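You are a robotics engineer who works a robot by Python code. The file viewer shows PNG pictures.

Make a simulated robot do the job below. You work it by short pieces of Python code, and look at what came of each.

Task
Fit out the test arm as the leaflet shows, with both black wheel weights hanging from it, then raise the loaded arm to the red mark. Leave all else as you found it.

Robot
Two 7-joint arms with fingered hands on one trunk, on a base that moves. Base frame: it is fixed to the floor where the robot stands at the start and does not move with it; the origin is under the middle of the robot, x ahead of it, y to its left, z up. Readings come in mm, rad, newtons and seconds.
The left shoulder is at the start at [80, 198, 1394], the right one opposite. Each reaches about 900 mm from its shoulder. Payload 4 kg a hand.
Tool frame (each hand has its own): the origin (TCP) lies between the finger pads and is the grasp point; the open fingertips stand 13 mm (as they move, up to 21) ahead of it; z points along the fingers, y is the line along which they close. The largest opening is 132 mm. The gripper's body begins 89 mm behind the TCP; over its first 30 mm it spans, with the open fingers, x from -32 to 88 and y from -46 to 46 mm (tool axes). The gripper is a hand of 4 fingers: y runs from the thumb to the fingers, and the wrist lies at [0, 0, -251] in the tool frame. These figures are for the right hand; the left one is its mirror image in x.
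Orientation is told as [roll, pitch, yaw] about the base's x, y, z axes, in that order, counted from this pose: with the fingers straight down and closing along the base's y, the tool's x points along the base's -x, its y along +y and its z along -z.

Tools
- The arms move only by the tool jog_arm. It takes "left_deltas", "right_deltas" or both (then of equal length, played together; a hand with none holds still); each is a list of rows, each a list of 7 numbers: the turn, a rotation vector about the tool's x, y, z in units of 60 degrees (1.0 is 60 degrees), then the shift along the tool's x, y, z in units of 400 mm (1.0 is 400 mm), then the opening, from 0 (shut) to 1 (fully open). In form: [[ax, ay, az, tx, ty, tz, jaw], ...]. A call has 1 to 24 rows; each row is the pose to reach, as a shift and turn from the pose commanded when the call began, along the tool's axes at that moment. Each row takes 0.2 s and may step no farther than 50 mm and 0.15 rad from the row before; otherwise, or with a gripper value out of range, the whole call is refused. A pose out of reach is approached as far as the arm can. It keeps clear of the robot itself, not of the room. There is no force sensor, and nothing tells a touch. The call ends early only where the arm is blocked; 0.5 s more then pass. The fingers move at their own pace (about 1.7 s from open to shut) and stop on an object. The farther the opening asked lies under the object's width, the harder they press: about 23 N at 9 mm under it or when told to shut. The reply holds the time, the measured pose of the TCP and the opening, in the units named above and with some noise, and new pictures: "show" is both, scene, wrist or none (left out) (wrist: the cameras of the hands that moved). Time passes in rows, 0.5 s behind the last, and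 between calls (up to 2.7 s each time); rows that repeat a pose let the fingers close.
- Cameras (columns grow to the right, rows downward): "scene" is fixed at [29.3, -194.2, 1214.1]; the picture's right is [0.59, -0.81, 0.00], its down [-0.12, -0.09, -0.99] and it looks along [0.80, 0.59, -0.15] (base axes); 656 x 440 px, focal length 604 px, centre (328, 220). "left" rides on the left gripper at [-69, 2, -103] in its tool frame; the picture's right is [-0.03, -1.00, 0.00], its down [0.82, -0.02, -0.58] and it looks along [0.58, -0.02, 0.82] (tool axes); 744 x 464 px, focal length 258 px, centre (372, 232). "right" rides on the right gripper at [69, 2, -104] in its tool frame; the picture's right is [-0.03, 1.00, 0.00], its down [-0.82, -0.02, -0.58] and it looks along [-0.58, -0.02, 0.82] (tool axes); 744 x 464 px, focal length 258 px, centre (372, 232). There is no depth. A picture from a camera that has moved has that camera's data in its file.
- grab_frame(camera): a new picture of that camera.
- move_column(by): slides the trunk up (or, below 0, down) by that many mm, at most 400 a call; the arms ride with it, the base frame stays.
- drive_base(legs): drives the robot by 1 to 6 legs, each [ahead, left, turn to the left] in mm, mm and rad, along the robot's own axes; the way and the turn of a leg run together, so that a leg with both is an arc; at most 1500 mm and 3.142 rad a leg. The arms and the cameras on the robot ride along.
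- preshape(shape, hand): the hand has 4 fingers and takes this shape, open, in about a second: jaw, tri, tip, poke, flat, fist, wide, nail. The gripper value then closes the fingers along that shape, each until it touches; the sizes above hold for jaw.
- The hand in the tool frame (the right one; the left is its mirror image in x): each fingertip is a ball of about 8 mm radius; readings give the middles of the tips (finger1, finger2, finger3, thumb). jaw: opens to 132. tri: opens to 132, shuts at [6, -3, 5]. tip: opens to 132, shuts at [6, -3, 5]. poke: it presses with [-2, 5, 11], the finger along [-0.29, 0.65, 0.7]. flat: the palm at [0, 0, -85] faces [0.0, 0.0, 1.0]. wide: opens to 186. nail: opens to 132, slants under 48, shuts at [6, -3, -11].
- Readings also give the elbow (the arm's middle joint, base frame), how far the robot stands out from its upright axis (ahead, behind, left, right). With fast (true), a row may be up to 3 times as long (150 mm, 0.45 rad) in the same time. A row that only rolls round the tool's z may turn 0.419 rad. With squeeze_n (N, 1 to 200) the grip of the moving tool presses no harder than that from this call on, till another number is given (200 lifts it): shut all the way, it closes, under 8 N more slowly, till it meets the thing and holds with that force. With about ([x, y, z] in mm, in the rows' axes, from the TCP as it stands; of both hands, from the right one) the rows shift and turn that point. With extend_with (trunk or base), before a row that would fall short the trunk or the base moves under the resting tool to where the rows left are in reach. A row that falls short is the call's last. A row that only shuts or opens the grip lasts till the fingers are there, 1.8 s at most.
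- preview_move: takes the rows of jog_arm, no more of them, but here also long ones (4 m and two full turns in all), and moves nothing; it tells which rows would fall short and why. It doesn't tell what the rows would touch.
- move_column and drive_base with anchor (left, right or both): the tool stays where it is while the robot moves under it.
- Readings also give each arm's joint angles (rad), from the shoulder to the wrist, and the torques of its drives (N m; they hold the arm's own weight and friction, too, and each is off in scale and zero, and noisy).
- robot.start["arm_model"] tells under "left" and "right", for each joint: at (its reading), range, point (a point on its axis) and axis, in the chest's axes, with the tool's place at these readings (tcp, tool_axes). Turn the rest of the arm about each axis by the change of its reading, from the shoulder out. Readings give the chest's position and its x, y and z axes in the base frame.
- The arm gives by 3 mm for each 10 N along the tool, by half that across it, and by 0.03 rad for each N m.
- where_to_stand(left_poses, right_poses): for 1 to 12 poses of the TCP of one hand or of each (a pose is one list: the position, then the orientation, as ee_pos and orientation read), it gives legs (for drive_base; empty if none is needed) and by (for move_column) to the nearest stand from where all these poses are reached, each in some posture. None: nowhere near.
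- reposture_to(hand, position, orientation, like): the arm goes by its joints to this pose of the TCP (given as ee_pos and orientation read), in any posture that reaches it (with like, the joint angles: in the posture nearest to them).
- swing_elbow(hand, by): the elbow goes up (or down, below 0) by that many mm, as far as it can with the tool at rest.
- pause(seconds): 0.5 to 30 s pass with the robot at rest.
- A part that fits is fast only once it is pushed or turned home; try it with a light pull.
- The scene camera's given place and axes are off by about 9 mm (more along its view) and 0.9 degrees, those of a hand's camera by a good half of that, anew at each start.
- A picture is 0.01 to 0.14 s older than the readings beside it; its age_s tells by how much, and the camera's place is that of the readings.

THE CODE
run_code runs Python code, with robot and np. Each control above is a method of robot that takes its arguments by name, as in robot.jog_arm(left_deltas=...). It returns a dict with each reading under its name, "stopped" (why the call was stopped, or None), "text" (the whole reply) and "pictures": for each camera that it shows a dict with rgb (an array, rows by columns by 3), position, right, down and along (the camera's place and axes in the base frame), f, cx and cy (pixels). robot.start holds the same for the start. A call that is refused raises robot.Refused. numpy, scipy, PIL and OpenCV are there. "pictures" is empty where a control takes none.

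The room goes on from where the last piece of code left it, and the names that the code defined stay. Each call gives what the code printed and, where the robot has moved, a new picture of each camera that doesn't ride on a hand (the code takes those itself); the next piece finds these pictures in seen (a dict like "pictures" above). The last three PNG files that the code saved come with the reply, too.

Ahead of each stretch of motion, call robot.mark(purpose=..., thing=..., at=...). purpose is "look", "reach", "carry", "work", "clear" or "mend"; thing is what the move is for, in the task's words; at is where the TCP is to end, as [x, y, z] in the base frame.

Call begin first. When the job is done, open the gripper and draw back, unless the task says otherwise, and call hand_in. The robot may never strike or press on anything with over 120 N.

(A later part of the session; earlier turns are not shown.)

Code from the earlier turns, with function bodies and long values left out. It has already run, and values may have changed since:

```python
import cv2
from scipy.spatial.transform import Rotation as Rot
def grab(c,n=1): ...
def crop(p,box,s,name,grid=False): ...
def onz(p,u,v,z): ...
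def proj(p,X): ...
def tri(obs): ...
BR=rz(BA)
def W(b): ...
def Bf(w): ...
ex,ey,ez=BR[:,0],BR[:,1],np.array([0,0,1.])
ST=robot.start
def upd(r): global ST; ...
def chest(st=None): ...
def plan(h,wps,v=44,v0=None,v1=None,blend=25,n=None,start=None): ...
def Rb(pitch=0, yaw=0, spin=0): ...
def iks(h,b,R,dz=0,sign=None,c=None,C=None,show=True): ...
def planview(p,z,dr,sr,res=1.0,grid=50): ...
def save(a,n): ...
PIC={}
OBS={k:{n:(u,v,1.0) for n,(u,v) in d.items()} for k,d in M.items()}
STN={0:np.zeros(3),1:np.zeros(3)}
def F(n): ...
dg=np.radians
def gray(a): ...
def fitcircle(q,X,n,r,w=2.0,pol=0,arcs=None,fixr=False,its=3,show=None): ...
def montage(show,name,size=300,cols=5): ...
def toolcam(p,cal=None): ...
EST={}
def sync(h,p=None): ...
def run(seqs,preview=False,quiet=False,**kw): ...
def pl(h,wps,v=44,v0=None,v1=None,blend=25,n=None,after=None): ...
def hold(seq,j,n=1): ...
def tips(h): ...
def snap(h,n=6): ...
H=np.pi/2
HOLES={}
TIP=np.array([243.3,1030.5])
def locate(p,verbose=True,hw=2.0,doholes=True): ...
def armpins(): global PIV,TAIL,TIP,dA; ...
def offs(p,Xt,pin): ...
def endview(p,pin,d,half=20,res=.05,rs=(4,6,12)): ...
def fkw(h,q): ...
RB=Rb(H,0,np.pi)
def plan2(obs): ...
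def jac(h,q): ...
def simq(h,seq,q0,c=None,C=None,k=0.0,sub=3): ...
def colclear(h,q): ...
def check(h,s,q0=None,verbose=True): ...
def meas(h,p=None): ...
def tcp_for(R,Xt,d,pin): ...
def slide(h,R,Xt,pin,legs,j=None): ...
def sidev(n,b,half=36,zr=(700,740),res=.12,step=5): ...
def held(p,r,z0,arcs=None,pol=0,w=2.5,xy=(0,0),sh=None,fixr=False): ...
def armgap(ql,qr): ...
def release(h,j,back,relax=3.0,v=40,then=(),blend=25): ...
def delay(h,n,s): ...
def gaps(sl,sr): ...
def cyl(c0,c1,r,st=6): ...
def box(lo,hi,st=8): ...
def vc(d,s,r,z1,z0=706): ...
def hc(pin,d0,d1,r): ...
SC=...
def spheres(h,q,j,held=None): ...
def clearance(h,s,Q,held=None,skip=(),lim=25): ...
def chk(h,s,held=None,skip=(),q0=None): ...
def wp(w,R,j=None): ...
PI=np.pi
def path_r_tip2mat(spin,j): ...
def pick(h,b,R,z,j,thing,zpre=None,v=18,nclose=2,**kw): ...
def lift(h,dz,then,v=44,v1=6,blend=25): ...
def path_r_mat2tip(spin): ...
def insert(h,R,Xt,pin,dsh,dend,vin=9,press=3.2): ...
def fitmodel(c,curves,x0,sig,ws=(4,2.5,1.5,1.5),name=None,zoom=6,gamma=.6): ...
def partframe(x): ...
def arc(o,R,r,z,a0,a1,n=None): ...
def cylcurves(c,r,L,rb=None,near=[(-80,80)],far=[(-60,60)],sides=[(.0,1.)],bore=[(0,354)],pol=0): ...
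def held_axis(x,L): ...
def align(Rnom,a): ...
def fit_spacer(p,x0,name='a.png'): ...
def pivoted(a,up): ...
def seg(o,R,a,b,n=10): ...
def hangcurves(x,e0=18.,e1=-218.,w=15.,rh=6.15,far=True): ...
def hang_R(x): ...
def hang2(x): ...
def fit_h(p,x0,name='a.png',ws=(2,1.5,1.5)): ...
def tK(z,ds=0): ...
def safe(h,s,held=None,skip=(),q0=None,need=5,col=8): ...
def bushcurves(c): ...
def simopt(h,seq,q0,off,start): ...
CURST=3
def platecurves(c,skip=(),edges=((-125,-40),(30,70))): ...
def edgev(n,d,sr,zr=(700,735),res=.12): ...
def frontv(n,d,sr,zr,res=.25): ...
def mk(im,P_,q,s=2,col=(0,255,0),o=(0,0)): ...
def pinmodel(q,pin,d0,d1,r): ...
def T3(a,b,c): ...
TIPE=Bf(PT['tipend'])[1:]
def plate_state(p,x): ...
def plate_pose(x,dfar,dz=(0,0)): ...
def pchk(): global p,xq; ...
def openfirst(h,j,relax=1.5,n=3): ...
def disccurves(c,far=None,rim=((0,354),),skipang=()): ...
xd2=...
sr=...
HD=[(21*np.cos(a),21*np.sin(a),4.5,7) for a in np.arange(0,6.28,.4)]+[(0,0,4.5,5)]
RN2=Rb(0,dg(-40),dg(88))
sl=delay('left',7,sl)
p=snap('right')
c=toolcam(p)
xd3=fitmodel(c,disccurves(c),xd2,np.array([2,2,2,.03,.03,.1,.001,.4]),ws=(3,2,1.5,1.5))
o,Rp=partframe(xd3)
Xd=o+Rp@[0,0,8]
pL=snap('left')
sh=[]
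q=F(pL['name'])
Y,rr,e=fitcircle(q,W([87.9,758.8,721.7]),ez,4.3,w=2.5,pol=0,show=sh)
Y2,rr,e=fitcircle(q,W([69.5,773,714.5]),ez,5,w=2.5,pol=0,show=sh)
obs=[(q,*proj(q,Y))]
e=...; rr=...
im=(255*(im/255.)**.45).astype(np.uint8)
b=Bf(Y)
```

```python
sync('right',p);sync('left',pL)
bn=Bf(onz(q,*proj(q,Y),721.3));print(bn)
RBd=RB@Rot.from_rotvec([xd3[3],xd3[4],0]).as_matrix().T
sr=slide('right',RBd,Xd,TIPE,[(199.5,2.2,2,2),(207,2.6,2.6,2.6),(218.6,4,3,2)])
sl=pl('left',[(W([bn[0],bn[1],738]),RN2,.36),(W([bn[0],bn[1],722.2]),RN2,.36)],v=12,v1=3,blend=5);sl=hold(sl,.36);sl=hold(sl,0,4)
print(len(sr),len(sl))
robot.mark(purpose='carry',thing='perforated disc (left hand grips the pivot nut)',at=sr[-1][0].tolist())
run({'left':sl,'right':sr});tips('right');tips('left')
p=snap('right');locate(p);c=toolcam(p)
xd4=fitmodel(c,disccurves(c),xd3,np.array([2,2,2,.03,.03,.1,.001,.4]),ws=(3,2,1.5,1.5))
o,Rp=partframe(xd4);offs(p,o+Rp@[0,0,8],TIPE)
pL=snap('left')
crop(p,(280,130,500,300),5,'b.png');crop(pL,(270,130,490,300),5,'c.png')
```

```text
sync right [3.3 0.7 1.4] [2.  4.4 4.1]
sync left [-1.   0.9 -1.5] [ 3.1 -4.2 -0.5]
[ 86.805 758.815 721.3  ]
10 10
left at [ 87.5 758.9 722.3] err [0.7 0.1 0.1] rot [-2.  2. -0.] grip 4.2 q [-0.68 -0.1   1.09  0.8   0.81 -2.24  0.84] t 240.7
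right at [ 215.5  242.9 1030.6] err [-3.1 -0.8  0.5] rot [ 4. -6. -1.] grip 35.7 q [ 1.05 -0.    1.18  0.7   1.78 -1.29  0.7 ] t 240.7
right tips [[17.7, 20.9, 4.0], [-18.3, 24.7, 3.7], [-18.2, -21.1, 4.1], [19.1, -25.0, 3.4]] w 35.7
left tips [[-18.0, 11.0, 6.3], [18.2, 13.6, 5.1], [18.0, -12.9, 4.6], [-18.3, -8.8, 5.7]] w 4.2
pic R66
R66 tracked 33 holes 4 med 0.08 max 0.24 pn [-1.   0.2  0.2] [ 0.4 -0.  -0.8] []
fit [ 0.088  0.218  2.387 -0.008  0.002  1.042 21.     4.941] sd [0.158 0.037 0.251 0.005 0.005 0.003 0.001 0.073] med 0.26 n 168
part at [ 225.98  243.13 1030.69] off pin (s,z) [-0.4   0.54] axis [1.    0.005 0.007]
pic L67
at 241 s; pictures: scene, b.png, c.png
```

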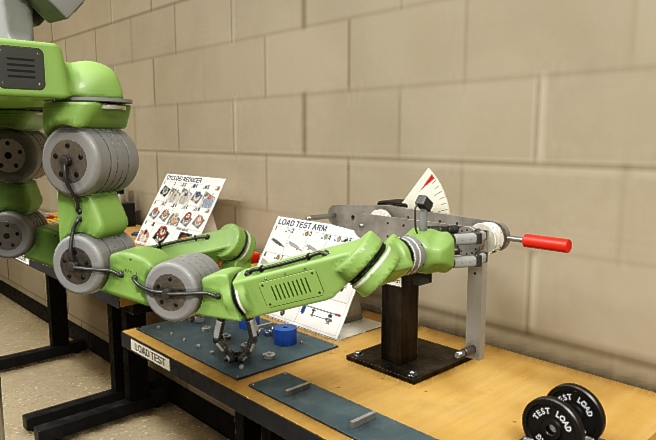

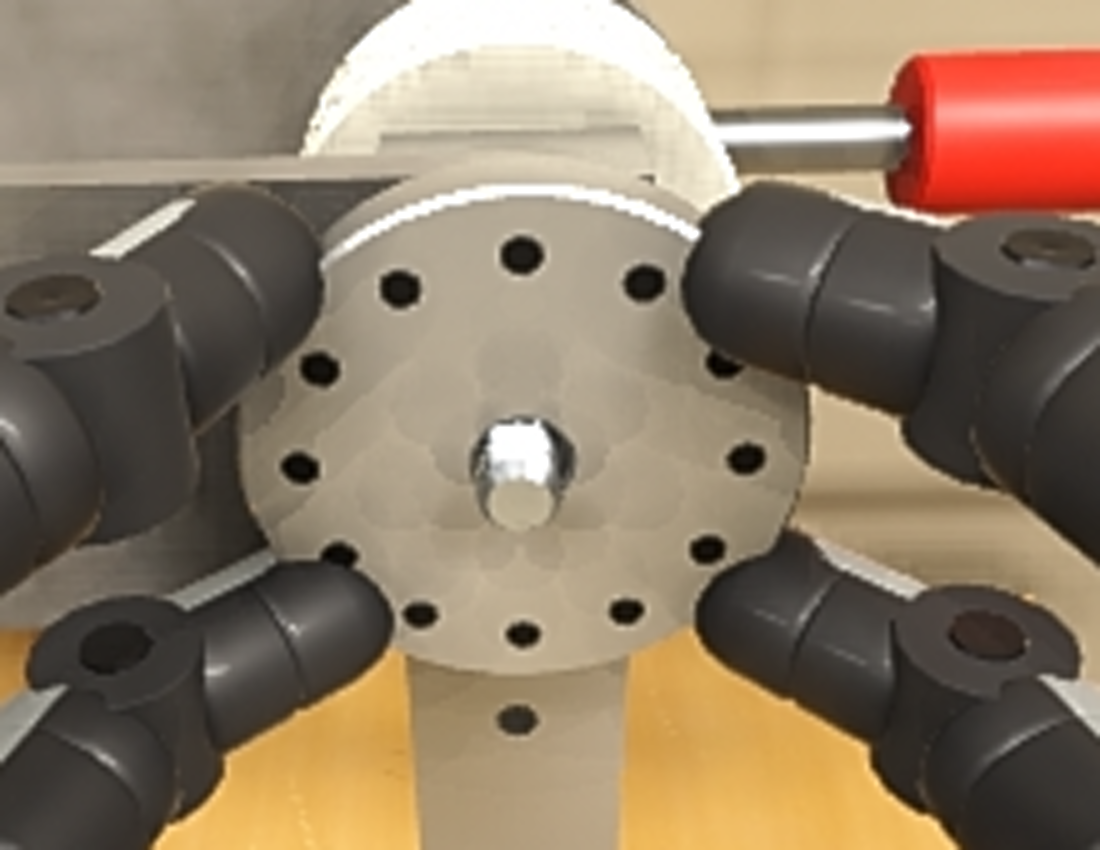

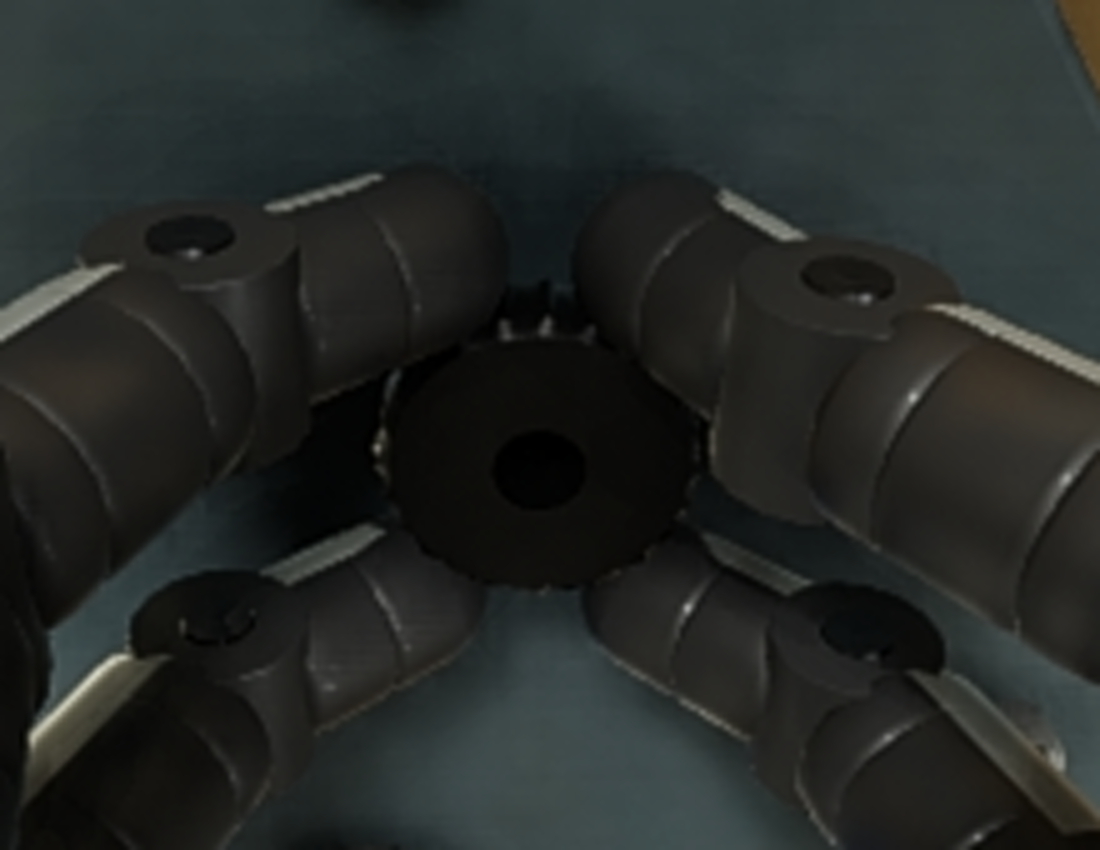

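```python
for dz in(0,-40,-80,-120):
    for pit in(0,5,10):
        o=iks('right',(80.4,125.2,722),Rb(dg(pit),dg(-57),dg(123)),dz=dz,show=False);print(dz,pit,None if o is None else (len(o),o[o[:,8].argmax()].round(2)))
ims=[planview(F(n),713,(45,120),(80,160),.25,grid=10) for n in('R3','R9','R14','R55','R15')]
save(np.hstack(ims),'a.png')
save(np.hstack([sidev(n,(80.4,125.2),half=34,zr=(698,735),res=.14) for n in ('R14','R15','R56')]),'b.png')
```

```text
0 0 None
0 5 (5, array([ 0.97,  1.03, -0.01,  0.48,  0.51, -1.69,  1.1 ,  1.5 ,  0.44]))
0 10 (4, array([ 0.97,  0.81,  0.15,  0.66,  0.53, -1.74,  1.11,  1.62,  0.61]))
-40 0 None
-40 5 (3, array([ 0.97,  0.92,  0.21,  0.49,  0.59, -1.86,  1.17,  1.62,  0.45]))
-40 10 (5, array([ 0.97,  0.79,  0.21,  0.74,  0.61, -1.9 ,  1.19,  1.74,  0.67]))
-80 0 (6, array([ 0.97,  1.17, -0.01,  0.46,  0.65, -1.98,  1.23,  1.62,  0.42]))
-80 5 (4, array([ 0.97,  0.91,  0.25,  0.58,  0.67, -2.03,  1.26,  1.74,  0.54]))
-80 10 (5, array([ 0.97,  0.83,  0.16,  0.87,  0.7 , -2.08,  1.28,  1.86,  0.62]))
-120 0 (4, array([ 0.97,  1.15,  0.05,  0.54,  0.75, -2.16,  1.33,  1.74,  0.5 ]))
-120 5 (4, array([ 0.97,  0.96,  0.18,  0.72,  0.78, -2.21,  1.36,  1.86,  0.64]))
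-120 10 (7, array([ 0.97,  0.79,  0.36,  0.77,  0.75, -2.17,  1.34,  1.92,  0.69]))
at 241 s; pictures: a.png, b.png
```

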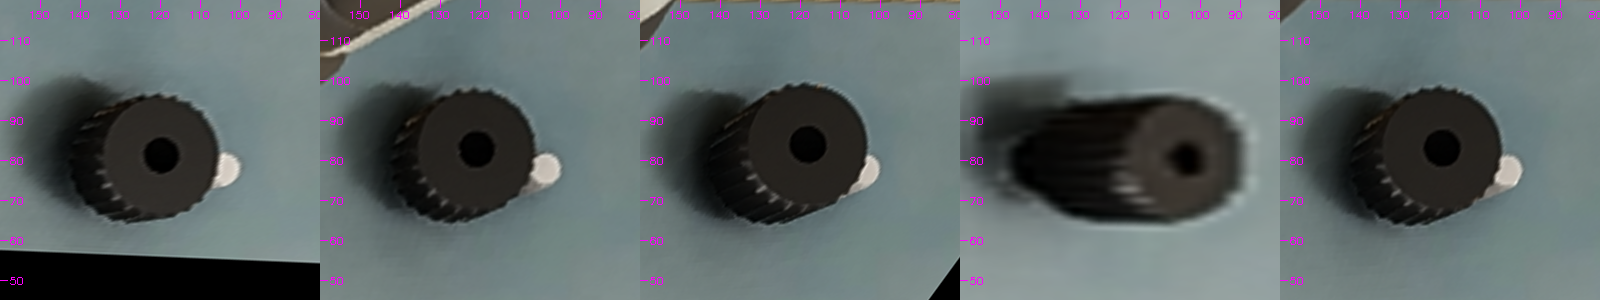

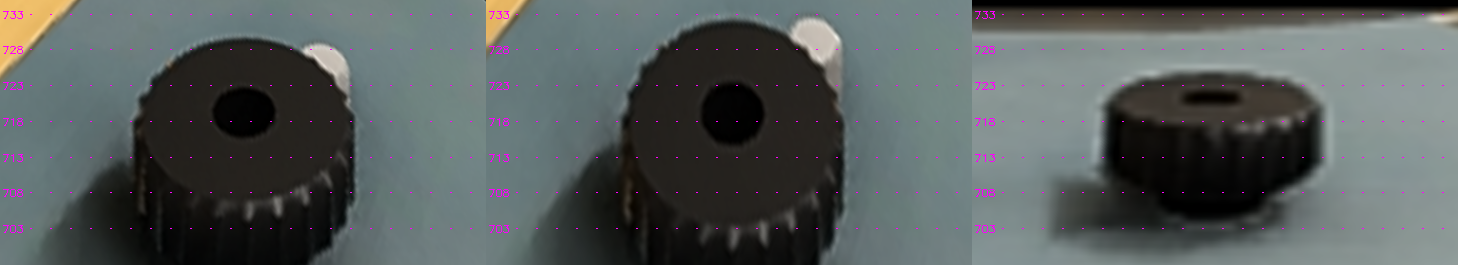

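```python
SC.pop('nut2',None);SC['discOn']=hc(TIP,218,228,27);SC['postN1']=vc(78,104,4.2,713)
DZ=100
RN1=Rb(0,dg(-57),dg(117));print('y',BR.T@RN1[:,1])
p0,Rc=EST['right']
sr=pl('right',[(p0-ex*40,Rc,.52),wp((10,215,1080),Rb(dg(42),dg(-25),dg(150)),.45),(W([80.4,125.2,752+DZ]),RN1,.42)],v=44,v0=9,v1=12,after=openfirst('right',.5,relax=2.5))
Qr=chk('right',sr[4:],q0=None);print(Qr[-1].round(2))
RP0=Rb(H,0,.55)
sl=lift('left',12,[(W([100,745,790]),Rb(dg(5),dg(-40),dg(84)),0),wp((10,620,1085),Rb(dg(42),dg(-28),dg(60)),0),(W([185,503.4,1030.1+DZ]),RP0,0)],v=44,v1=12)
Ql=chk('left',sl,held=[(0,0,7,15)]);print([round(colclear('left',q)) for q in Ql]);gaps(sl,sr)
# after the trunk is lowered
c_,C_=chest();c2=c_-[0,0,DZ]
s2=plan('right',[(W([80.4,125.2,722]),RN1,.3),(W([80.4,125.2,760]),RN1,.3),wp((10,215,1000),Rb(dg(42),dg(-25),dg(50)),0),(W([190,243.5,1030]),Rb(H,0,-.4),0),(W([205,243.5,1030]),Rb(H,0,-.4),0)],start=(W([80.4,125.2,752]),RN1))
Q2=simq('right',s2,Qr[-1,:7],c2,C_);print(Q2[:,7].max(),min(colclear('right',q) for q in Q2),Q2[-1].round(2),'gap',armgap(Ql[-1],Q2[-1]))
s3=plan('left',[(W([214,503.4,1030.1]),RP0,0)],start=(W([185,503.4,1030.1]),RP0))
print(Bf(W([185,503.4,1030.1+DZ])))
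```

```text
y [ 0.105 -0.995  0.   ]
right check: column 74.0 end q [ 0.97  1.15  0.34  0.13  0.65 -1.98  1.13] margins [0.75 1.02 0.4  0.1  1.08 0.88 1.88] miss 0.0 min|q6| 1.36
  near: {'discOn': (25, 'finger', 0)} of 15
[ 0.97  1.15  0.34  0.13  0.65 -1.98  1.13  0.  ]
left check: column 90.0 end q [-1.21  0.73  0.56  0.71 -0.99 -1.5   2.58] margins [0.65 1.04 0.44 0.67 1.88 0.55 0.42] miss 0.0 min|q6| 1.46
  near: {'postN2': (3, 'held', 0), 'bench': (-2, 'held', 0)} of 21
[90, 90, 90, 91, 93, 95, 97, 99, 101, 102, 103, 103, 103, 104, 104, 103, 103, 103, 105, 107, 109]
left check: column 90.0 end q [-1.21  0.73  0.56  0.71 -0.99 -1.5   2.58] margins [0.65 1.04 0.44 0.67 1.88 0.55 0.42] miss 0.0 min|q6| 1.46
right check: column 74.0 end q [ 0.97  1.15  0.34  0.13  0.65 -1.98  1.13] margins [0.75 1.02 0.4  0.1  1.08 0.88 1.88] miss 0.0 min|q6| 1.29
gaps [316, 315, 312, 306, 294, 284, 274, 261, 247, 232, 216, 204, 190, 177, 162, 143, 125, 109, 95, 89, 87]
4.2857110634690753e-11 110.80261244804574 [ 1.06  0.33  0.64  1.34  1.64 -1.44 -2.32  0.  ] gap 132.6400133705556
[ 185.   503.4 1130.1]
at 241 s; pictures: none, as the robot has not moved
```

```python
def chain(h,wps,q0,off,start):
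    c,C=chest();s=plan(h,wps,start=start);Q=simq(h,s,q0,c+BR@np.array(off,float),C);return Q,min(colclear(h,q) for q in Q),Q[:,7].max()
qr0=np.array(ST['right_joint angles']);ql0=np.array(ST['left_joint angles'])
for off in [(0,0,-100),(20,-65,0),(0,-65,0),(0,-35,-40),(0,-50,-20),(-20,-65,-40),(-20,-90,0),(-30,-120,0)]:
    o=BR@np.array(off,float)
    Q1,c1,m1=chain('right',[(W([80.4,125.2,760]),RN1,.3),(W([80.4,125.2,722]),RN1,.3)],qr0,off,(EST['right'][0]+o,EST['right'][1]))
    Q2,c2,m2=chain('right',[wp((10,215,1000),Rb(dg(42),dg(-25),dg(50)),0),(W([190,243.5,1030]),Rb(H,0,-.4),0),(W([200,243.5,1030]),Rb(H,0,-.4),0)],Q1[-1,:7],off,(W([80.4,125.2,722]),RN1))
    Q3,c3,m3=chain('left',[wp((10,620,1030),Rb(dg(42),dg(-28),dg(60)),0),(W([190,503.4,1030.1]),RP0,0)],ql0,off,(EST['left'][0]+o,EST['left'][1]))
    Q4,c4,m4=chain('left',[(W([150,663,1030.1]),Rb(H,0,1.5),0)],Q3[-1,:7],off,(W([190,503.4,1030.1]),RP0))
    print(off,'nut1 miss %.1f q4 %.2f q3 %.2f'%(m1,Q1[-1,3],Q1[-1,2]),'tip col %.0f'%c2,'piv col %.0f'%c3,'gap %.0f'%armgap(Q3[-1],Q2[-1]),'tail col %.0f'%c4,Q4[-1,:7].round(2))
```

```text
(0, 0, -100) nut1 miss 0.0 q4 0.22 q3 0.23 tip col 120 piv col 91 gap 135 tail col 102 [-1.17 -0.03  1.11  1.2  -0.86 -1.52  1.34]
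(20, -65, 0) nut1 miss 0.0 q4 0.28 q3 0.71 tip col 52 piv col 91 gap 139 tail col 103 [-1.15 -0.4   1.05  1.45 -0.94 -1.45  1.49]
(0, -65, 0) nut1 miss 0.0 q4 0.25 q3 0.61 tip col 61 piv col 91 gap 150 tail col 103 [-1.1  -0.36  1.03  1.43 -0.93 -1.4   1.46]
(0, -35, -40) nut1 miss 0.0 q4 0.23 q3 0.49 tip col 84 piv col 91 gap 145 tail col 103 [-1.13 -0.23  1.07  1.34 -0.9  -1.46  1.41]
(0, -50, -20) nut1 miss 0.0 q4 0.24 q3 0.56 tip col 72 piv col 91 gap 148 tail col 103 [-1.12 -0.29  1.05  1.39 -0.91 -1.43  1.43]
(-20, -65, -40) nut1 miss 0.0 q4 0.23 q3 0.62 tip col 77 piv col 91 gap 164 tail col 103 [-1.05 -0.29  1.08  1.41 -0.86 -1.38  1.34]
(-20, -90, 0) nut1 miss 0.0 q4 0.25 q3 0.69 tip col 58 piv col 90 gap 170 tail col 103 [-1.01 -0.4   1.02  1.49 -0.9  -1.32  1.4 ]
(-30, -120, 0) nut1 miss 0.0 q4 0.26 q3 0.82 tip col 49 piv col 90 gap 187 tail col 101 [-0.94 -0.47  1.03  1.56 -0.87 -1.25  1.34]
at 241 s; pictures: none, as the robot has not moved
```

```python
c_,C_=chest()
for off in [(0,-110,0),(-15,-110,0),(0,-110,-100),(-15,-110,-100),(0,-110,-200),(0,-150,-200)]:
    c2=c_+BR@np.array(off,float);r=[]
    for h,b,R in [('left',(284,1100,722),Rb(0,dg(15),1)),('left',(257,945,735),Rb(0,0,0)),('left',(245,777,735),Rb(0,0,0)),('right',(213,68,762),Rb(dg(80),0,PI)),('right',(293,68,762),Rb(dg(80),0,PI)),('right',(180,243,830),Rb(dg(80),0,PI))]:
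        x=iks(h,b,R,c=c2,C=C_,show=False);r.append(None if x is None else (len(x),x[:,8].max().round(2)))
    print(off,r)
ims=[]
for n in('R3','R9','R14','R15'):
    q=F(n);u=proj(q,W([250,68,760]));x0=int(np.clip(u[0]-100,0,544));y0=int(np.clip(u[1]-85,0,294));im=cv2.resize(q['rgb'][y0:y0+170,x0:x0+200],None,fx=3.6,fy=3.6,interpolation=cv2.INTER_CUBIC);ims.append((255*(im/255.)**.6).astype(np.uint8))
save(np.vstack([np.hstack(ims[:2]),np.hstack(ims[2:])]),'a.png')
```

```text
(0, -110, 0) [(6, np.float64(0.66)), (7, np.float64(0.6)), (6, np.float64(0.42)), (7, np.float64(0.34)), None, (10, np.float64(0.9))]
(-15, -110, 0) [(6, np.float64(0.55)), (6, np.float64(0.62)), (7, np.float64(0.43)), None, None, (10, np.float64(0.91))]
(0, -110, -100) [(6, np.float64(0.49)), (6, np.float64(0.38)), (5, np.float64(0.24)), (5, np.float64(0.71)), (5, np.float64(0.45)), (8, np.float64(0.9))]
(-15, -110, -100) [(5, np.float64(0.49)), (6, np.float64(0.38)), (5, np.float64(0.24)), (5, np.float64(0.64)), (4, np.float64(0.49)), (8, np.float64(0.93))]
(0, -110, -200) [(4, np.float64(0.24)), (2, np.float64(0.12)), (1, np.float64(0.04)), (6, np.float64(0.77)), (5, np.float64(0.72)), (7, np.float64(0.83))]
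(0, -150, -200) [(4, np.float64(0.24)), (2, np.float64(0.13)), (1, np.float64(0.12)), (7, np.float64(0.8)), (6, np.float64(0.88)), (8, np.float64(0.79))]
at 241 s; pictures: a.png
```

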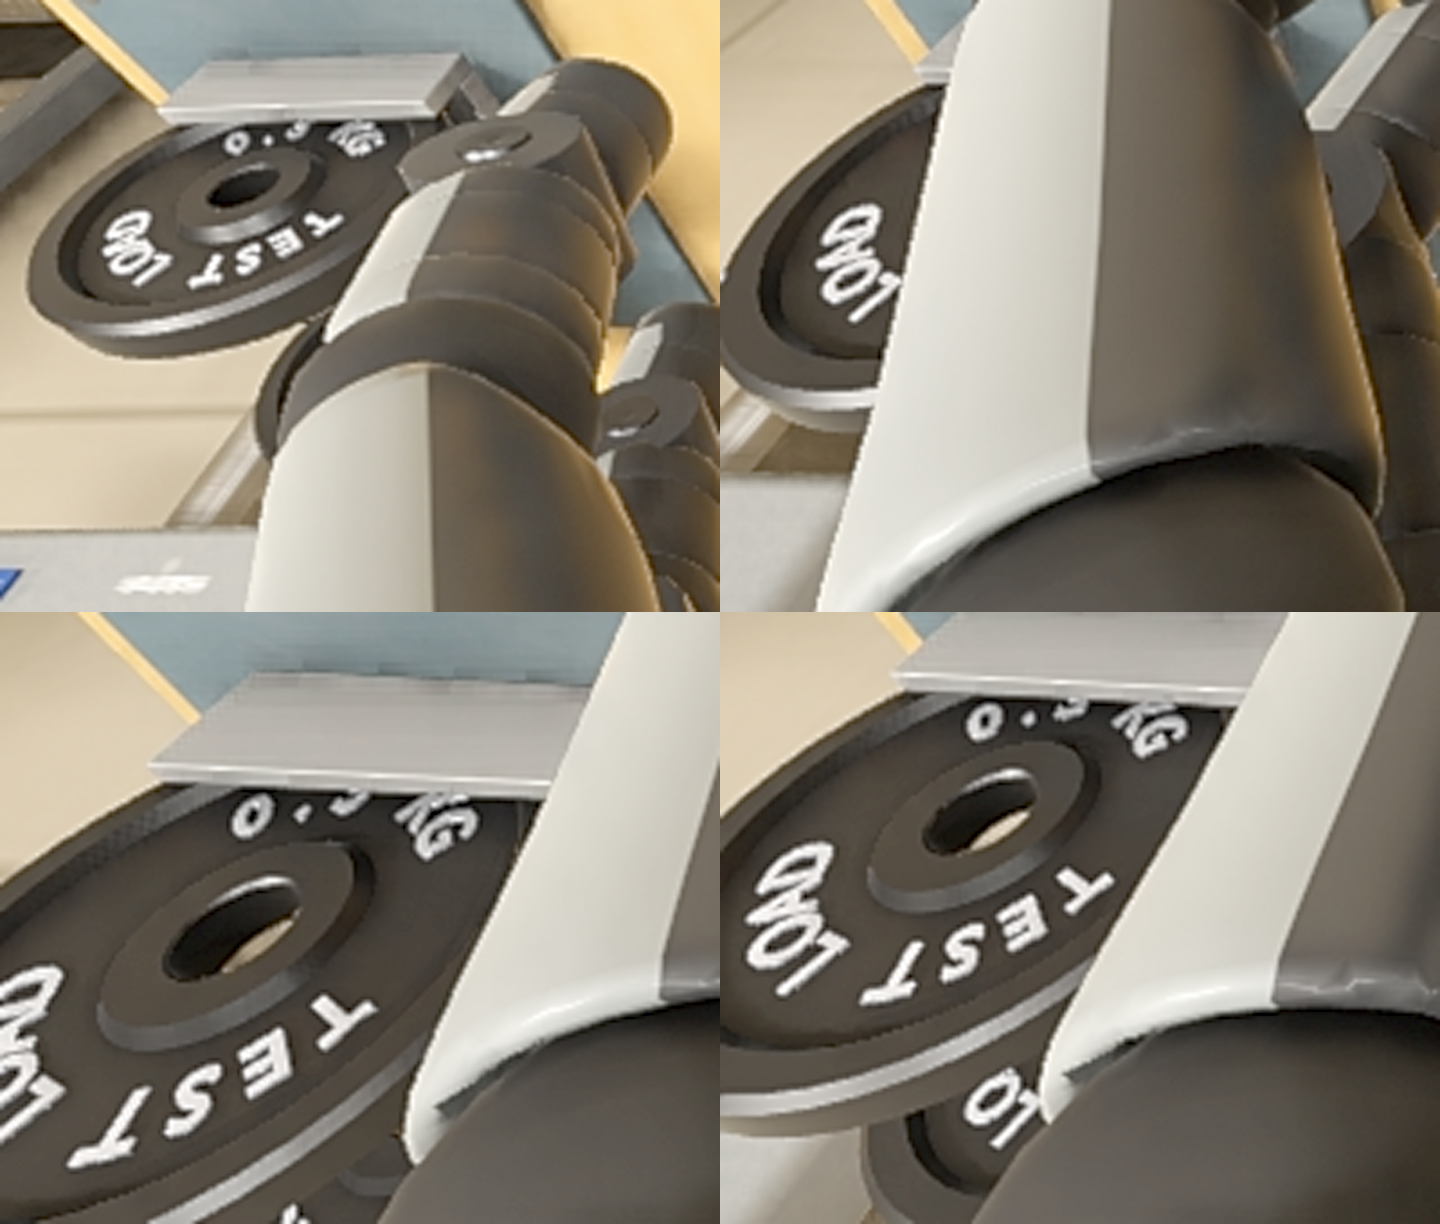

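```python
p0,Rc=EST['right']
sr=pl('right',[(p0-ex*45,Rc,.48)],v=22,v0=8,v1=10,after=openfirst('right',.5,relax=2.5))
sl=lift('left',12,[(W([92,752,800]),RN2,0)],v=24,v1=10)
robot.mark(purpose='clear',thing='perforated disc (left hand lifts the pivot nut)',at=sr[-1][0].tolist())
run({'left':sl,'right':sr});tips('left')
def step(dd,ds,st):
    global CURST
    c_,C_=chest();leg=C_.T@(BR@np.array([dd,ds,0.]))
    r=upd(robot.drive_base(legs=[[float(leg[0]),float(leg[1]),0.]]));print(r.get('stopped'))
    CURST=st;STN[st]=STN[st-1].copy();print('chest',Bf(chest()[0]).round(1))
robot.mark(purpose='reach',thing='black nut for the tip pin',at=W([80.4,125.2,722]).tolist())
step(-15,-110,4)
p=snap('right');locate(p);sync('right',p)
pL=snap('left');locate(pL,doholes=False);sync('left',pL);print(STN[4])
crop(p,(0,0,744,464),1.6,'b.png');crop(pL,(270,130,490,300),5,'c.png')
```

```text
left at [ 93.4 752.5 799.7] err [ 1.4  0.5 -0.3] rot [-2.  3. -0.] grip 0.2 q [-0.69 -0.07  1.31  0.67  0.96 -2.46  0.99] t 243.1
right at [ 175.5  243.1 1029.2] err [ 1.9 -0.6 -0.9] rot [ 3. -6. -1.] grip 63.9 q [ 1.13 -0.1   1.23  0.76  1.83 -1.39  0.74] t 243.1
left tips [[-17.6, 4.9, 4.0], [18.5, 5.4, 4.0], [18.2, -5.1, 3.3], [-19.0, -4.0, 5.5]] w 0.2
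None
chest [-352.7  742.2 1171.6]
pic R68
R68 tracked 25 holes 5 med 0.17 max 2.35 pn [ 0.5 -0.4  0. ] [ 0.  -0.  -0.1] ['h4b']
sync right [ -13.7 -109.    -1.3] [ 3.4 -6.6 -1.6]
pic L69
L69 tracked 15 holes 0 med 0.10 max 0.54 pn [ 0.5 -0.3  0.4] [0.  0.1 0.2] []
sync left [ -13.1 -109.2    0.2] [-1.4  2.9  0.1]
[ 0.276 -0.487  0.001]
at 245 s; pictures: scene, b.png, c.png
```

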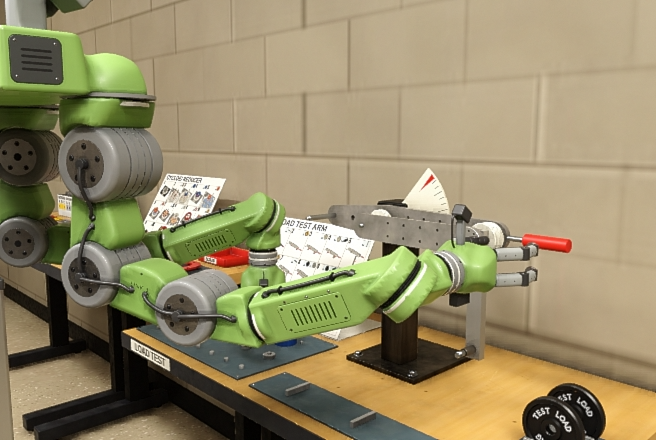

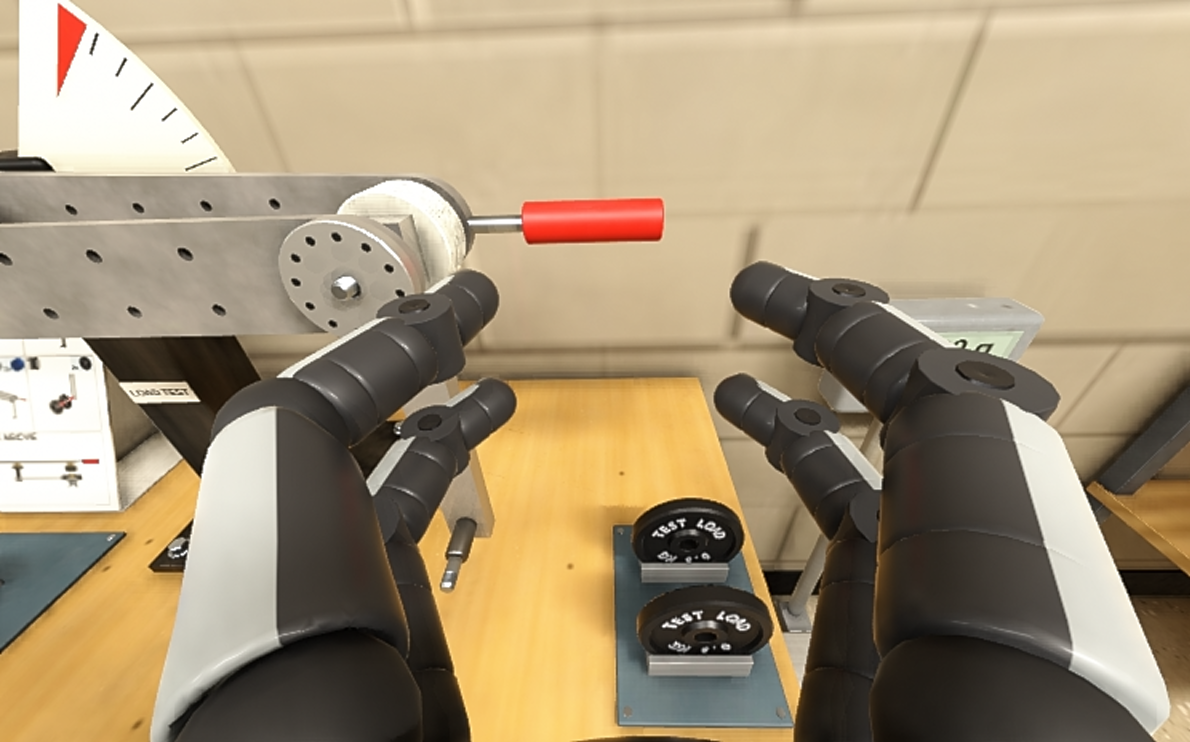

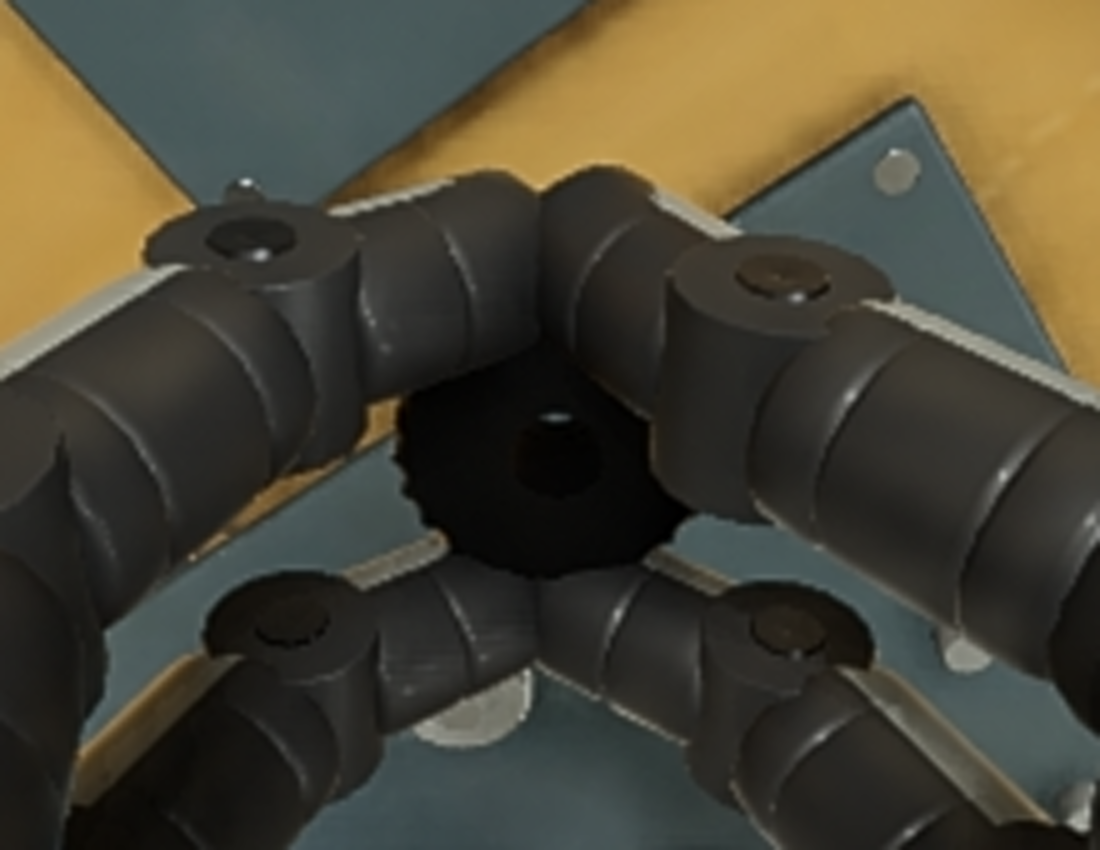

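```python
for n in list(OBS['h4b']):
    if n=='R68': del OBS['h4b'][n]
for k in list(HOLES):
    if k[2]=='b' and k[1]!='b': HOLES.pop(k)
pL=snap('left',16);tips('left')
def gcrop(p,box,s,name=None,g=.45):
    x0,y0,x1,y1=box;im=cv2.resize(p['rgb'][y0:y1,x0:x1],None,fx=s,fy=s,interpolation=cv2.INTER_CUBIC);im=(255*(im/255.)**g).astype(np.uint8)
    if name: save(im,name)
    return im
save(np.hstack([gcrop(PIC[n],(330,165,430,275),7) for n in('L67',pL['name'])]),'a.png')
S2=grab('scene',6);crop(S2,(200,270,330,380),8,'b.png')
```

```text
pic L70
left tips [[-17.6, 4.9, 4.0], [18.5, 5.4, 4.0], [18.2, -5.1, 3.3], [-19.0, -4.0, 5.5]] w 0.2
at 245 s; pictures: a.png, b.png
```

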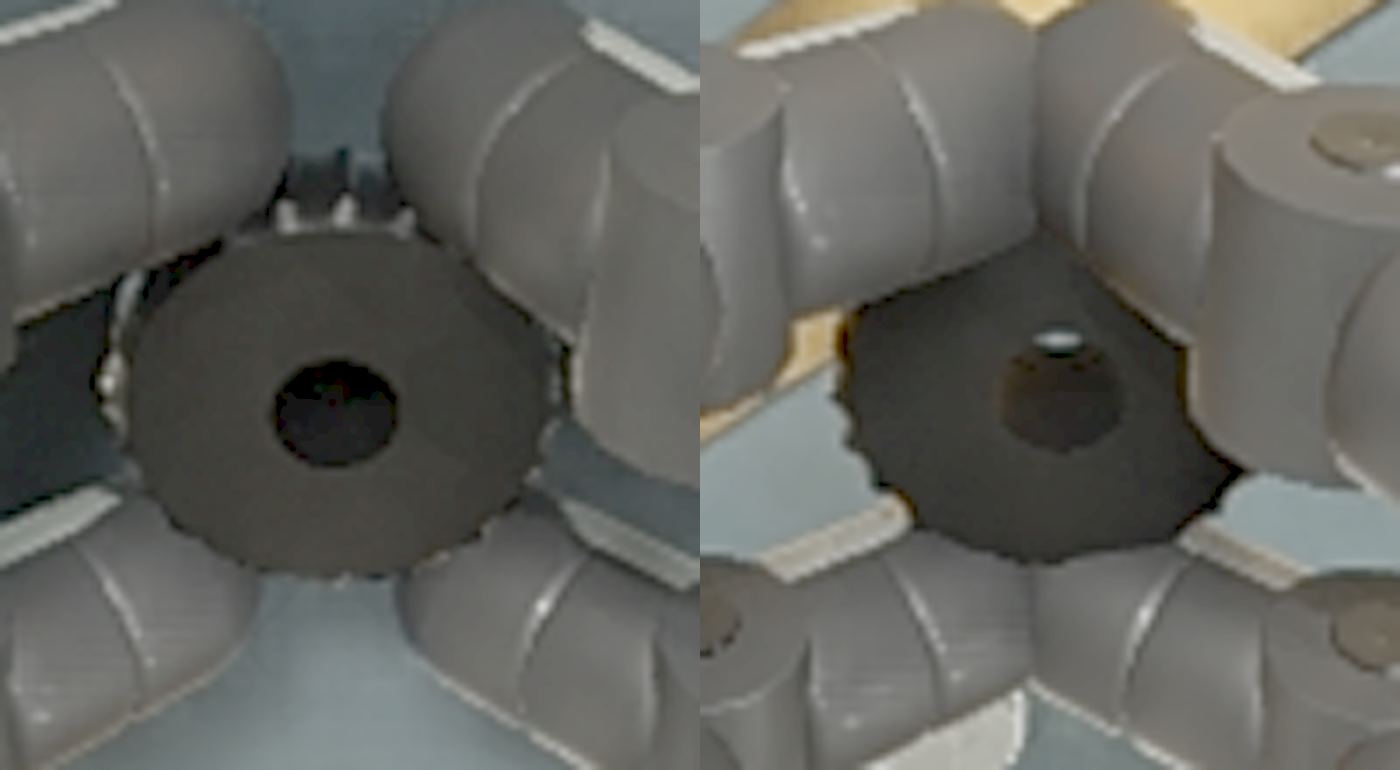

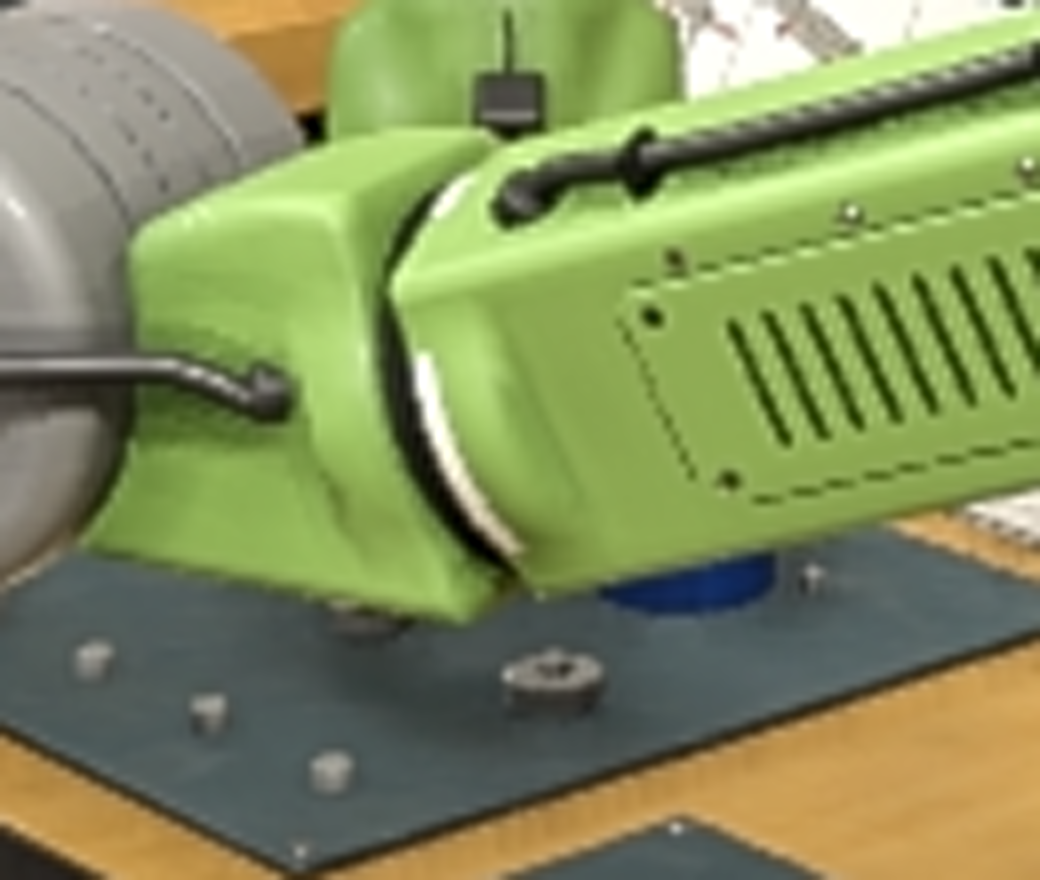

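```python
def boost(c,g=.5):
    c=dict(c);c['rgb']=(255*(c['rgb']/255.)**g).astype(np.uint8);return c
def nutcurves(c,rim=((-75,-45),(-35,35),(45,75)),farb=False):
    def f(x):
        o,R=partframe(x);v=R.T@(c['position']-o);a=np.degrees(np.arctan2(v[1],v[0]))
        out=[(arc(o,R,4.3,0,a,a+352,45),0)]+[(arc(o,R,x[6],.3,a+180+a0,a+180+a1,int((a1-a0)/2.5)),0) for a0,a1 in rim]
        if farb: out.append((arc(o,R,4.3,15,a+160,a+200,8),0))
        return out
    return f
c=boost(toolcam(PIC['L67']))
xn0=fitmodel(c,nutcurves(c,((-70,70),)),np.r_[0,0,1,0,0,0,14.5],np.array([1.5,1.5,1.5,.02,.02,.001,.5]),ws=(3,2,1.5,1.5),name='a.png',zoom=9,gamma=1)
c=boost(toolcam(pL))
xn1=fitmodel(c,nutcurves(c,((-100,50),)),np.r_[0,-1,3,0,0,0,xn0[6]],np.array([2.5,2.5,3.5,.15,.15,.001,.01]),ws=(3,2,1.5,1.5),name='b.png',zoom=9,gamma=1)
```

```text
fit [ 0.183  0.173  1.042 -0.015  0.005  0.    14.319] sd [0.507 0.061 0.759 0.01  0.012 0.001 0.131] med 0.13 n 101
fit [ 0.071 -1.704  2.867 -0.023  0.003  0.    14.32 ] sd [0.758 0.1   1.137 0.015 0.019 0.001 0.01 ] med 0.25 n 92
at 245 s; pictures: a.png, b.png
```

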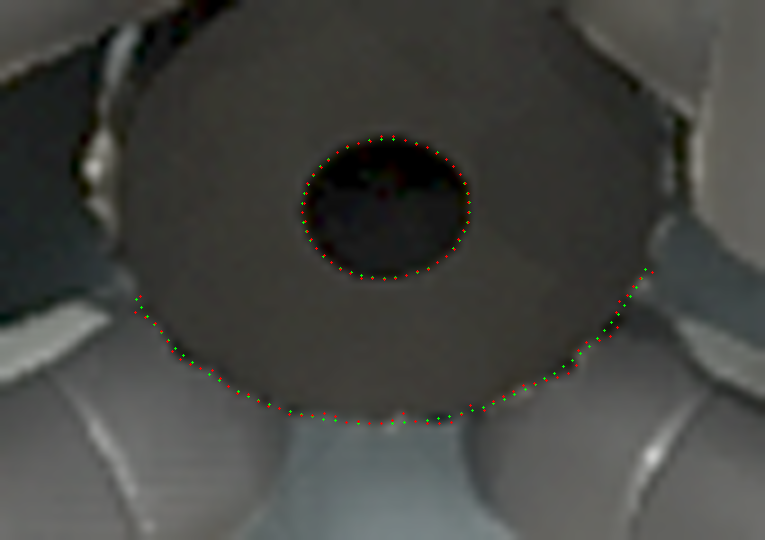

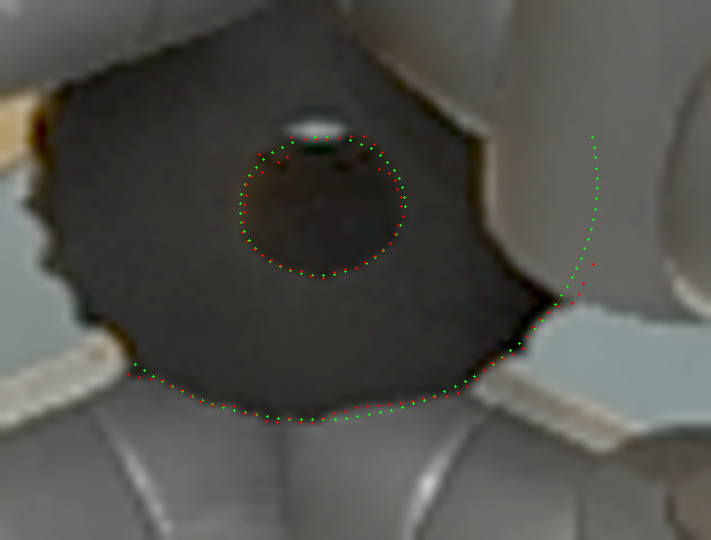

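```python
def nutc(c,rim,bore=(0,352),farb=None):
    def f(x):
        o,R=partframe(x);v=R.T@(c['position']-o);a=np.degrees(np.arctan2(v[1],v[0]))
        out=[(arc(o,R,4.3,0,a+bore[0],a+bore[1],40),0)]+[(arc(o,R,x[6],.4,a+180+a0,a+180+a1,int((a1-a0)/2.5)),0) for a0,a1 in rim]
        if farb: out.append((arc(o,R,4.3,15,a+180-farb,a+180+farb,8),0))
        return out
    return f
c=boost(toolcam(PIC['L67']))
xn0=fitmodel(c,nutc(c,((-60,60),)),np.r_[0,0,1,0,0,0,14.5],np.array([1.5,1.5,.2,.005,.005,.001,.5]),ws=(2,1.5,1.5))
c=boost(toolcam(pL))
for z0 in(2,4,6):
    xn1=fitmodel(c,nutc(c,((-45,100),),(55,305),20),np.r_[(z0-3)*.6,-1.7,z0,0,0,0,xn0[6]],np.array([2.5,2.5,3.5,.15,.15,.001,.01]),ws=(2,1.5,1.5),name='b.png',zoom=9,gamma=1)
```

```text
fit [ 0.152  0.182  0.995 -0.002  0.001  0.    14.45 ] sd [0.144 0.052 0.195 0.005 0.005 0.001 0.09 ] med 0.14 n 88
fit [ 1.029 -1.681  4.345 -0.005  0.035 -0.    14.45 ] sd [0.409 0.072 0.535 0.014 0.009 0.001 0.01 ] med 0.30 n 106
fit [ 1.182 -1.708  4.549 -0.011  0.034  0.    14.451] sd [0.403 0.069 0.526 0.014 0.009 0.001 0.01 ] med 0.26 n 105
fit [ 1.33  -1.727  4.73  -0.011  0.034 -0.    14.451] sd [0.404 0.069 0.527 0.014 0.009 0.001 0.01 ] med 0.27 n 105
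at 245 s; pictures: b.png
```

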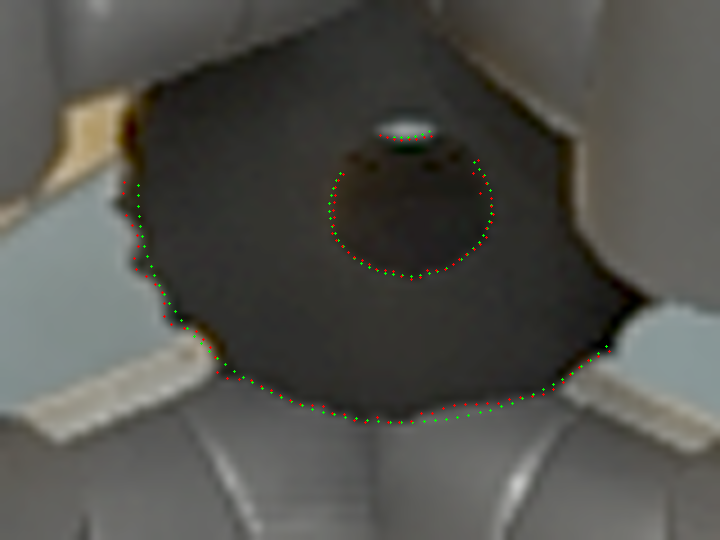

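```python
def gz(p,box,s,lo=0,hi=90,g=.7,grid=5):
    x0,y0,x1,y1=box;im=cv2.resize(p['rgb'][y0:y1,x0:x1].astype(np.float32),None,fx=s,fy=s,interpolation=cv2.INTER_LANCZOS4);im=(255*np.clip((im-lo)/(hi-lo),0,1)**g).astype(np.uint8).copy()
    for x in range((x0//grid+1)*grid,x1,grid): X=int((x-x0+.5)*s);cv2.line(im,(X,0),(X,6),(255,0,255),1);(x%10==0) and cv2.putText(im,str(x),(X-12,18),0,.4,(255,0,255),1)
    for y in range((y0//grid+1)*grid,y1,grid): Y=int((y-y0+.5)*s);cv2.line(im,(0,Y),(6,Y),(255,0,255),1);(y%10==0) and cv2.putText(im,str(y),(8,Y+4),0,.4,(255,0,255),1)
    return im
save(gz(pL,(340,190,420,255),16,0,160),'a.png');save(gz(PIC['L67'],(340,190,420,255),16,0,110),'b.png')
print(gray(pL['rgb'])[208:234,381].round(),gray(pL['rgb'])[222,368:395].round())
print(gray(PIC['L67']['rgb'])[210:236,378].round(),gray(PIC['L67']['rgb'])[224,365:392].round())
```

```text
[12. 10. 11.  8. 30. 92. 29.  1.  4.  4.  3.  3.  3.  5.  4.  4.  4.  4.  5.  5.  5.  5. 11. 11. 11. 11.] [11. 12. 11. 12. 14.  9.  8.  5.  6.  5.  5.  5.  4.  4.  4.  4.  4.  4.  4.  4.  4.  4.  6.  9.  8.  7.  7.]
[12. 12. 12. 12. 13. 13.  2.  0.  0.  0.  1.  1.  1.  2.  2.  2.  3.  3.  3.  3.  3.  2. 15. 14. 13. 14.] [12. 13. 13.  6.  1.  1.  1.  1.  1.  2.  2.  2.  2.  2.  3.  3.  3.  2.  2.  2.  2.  2.  9. 11. 10. 10. 10.]
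at 245 s; pictures: a.png, b.png
```

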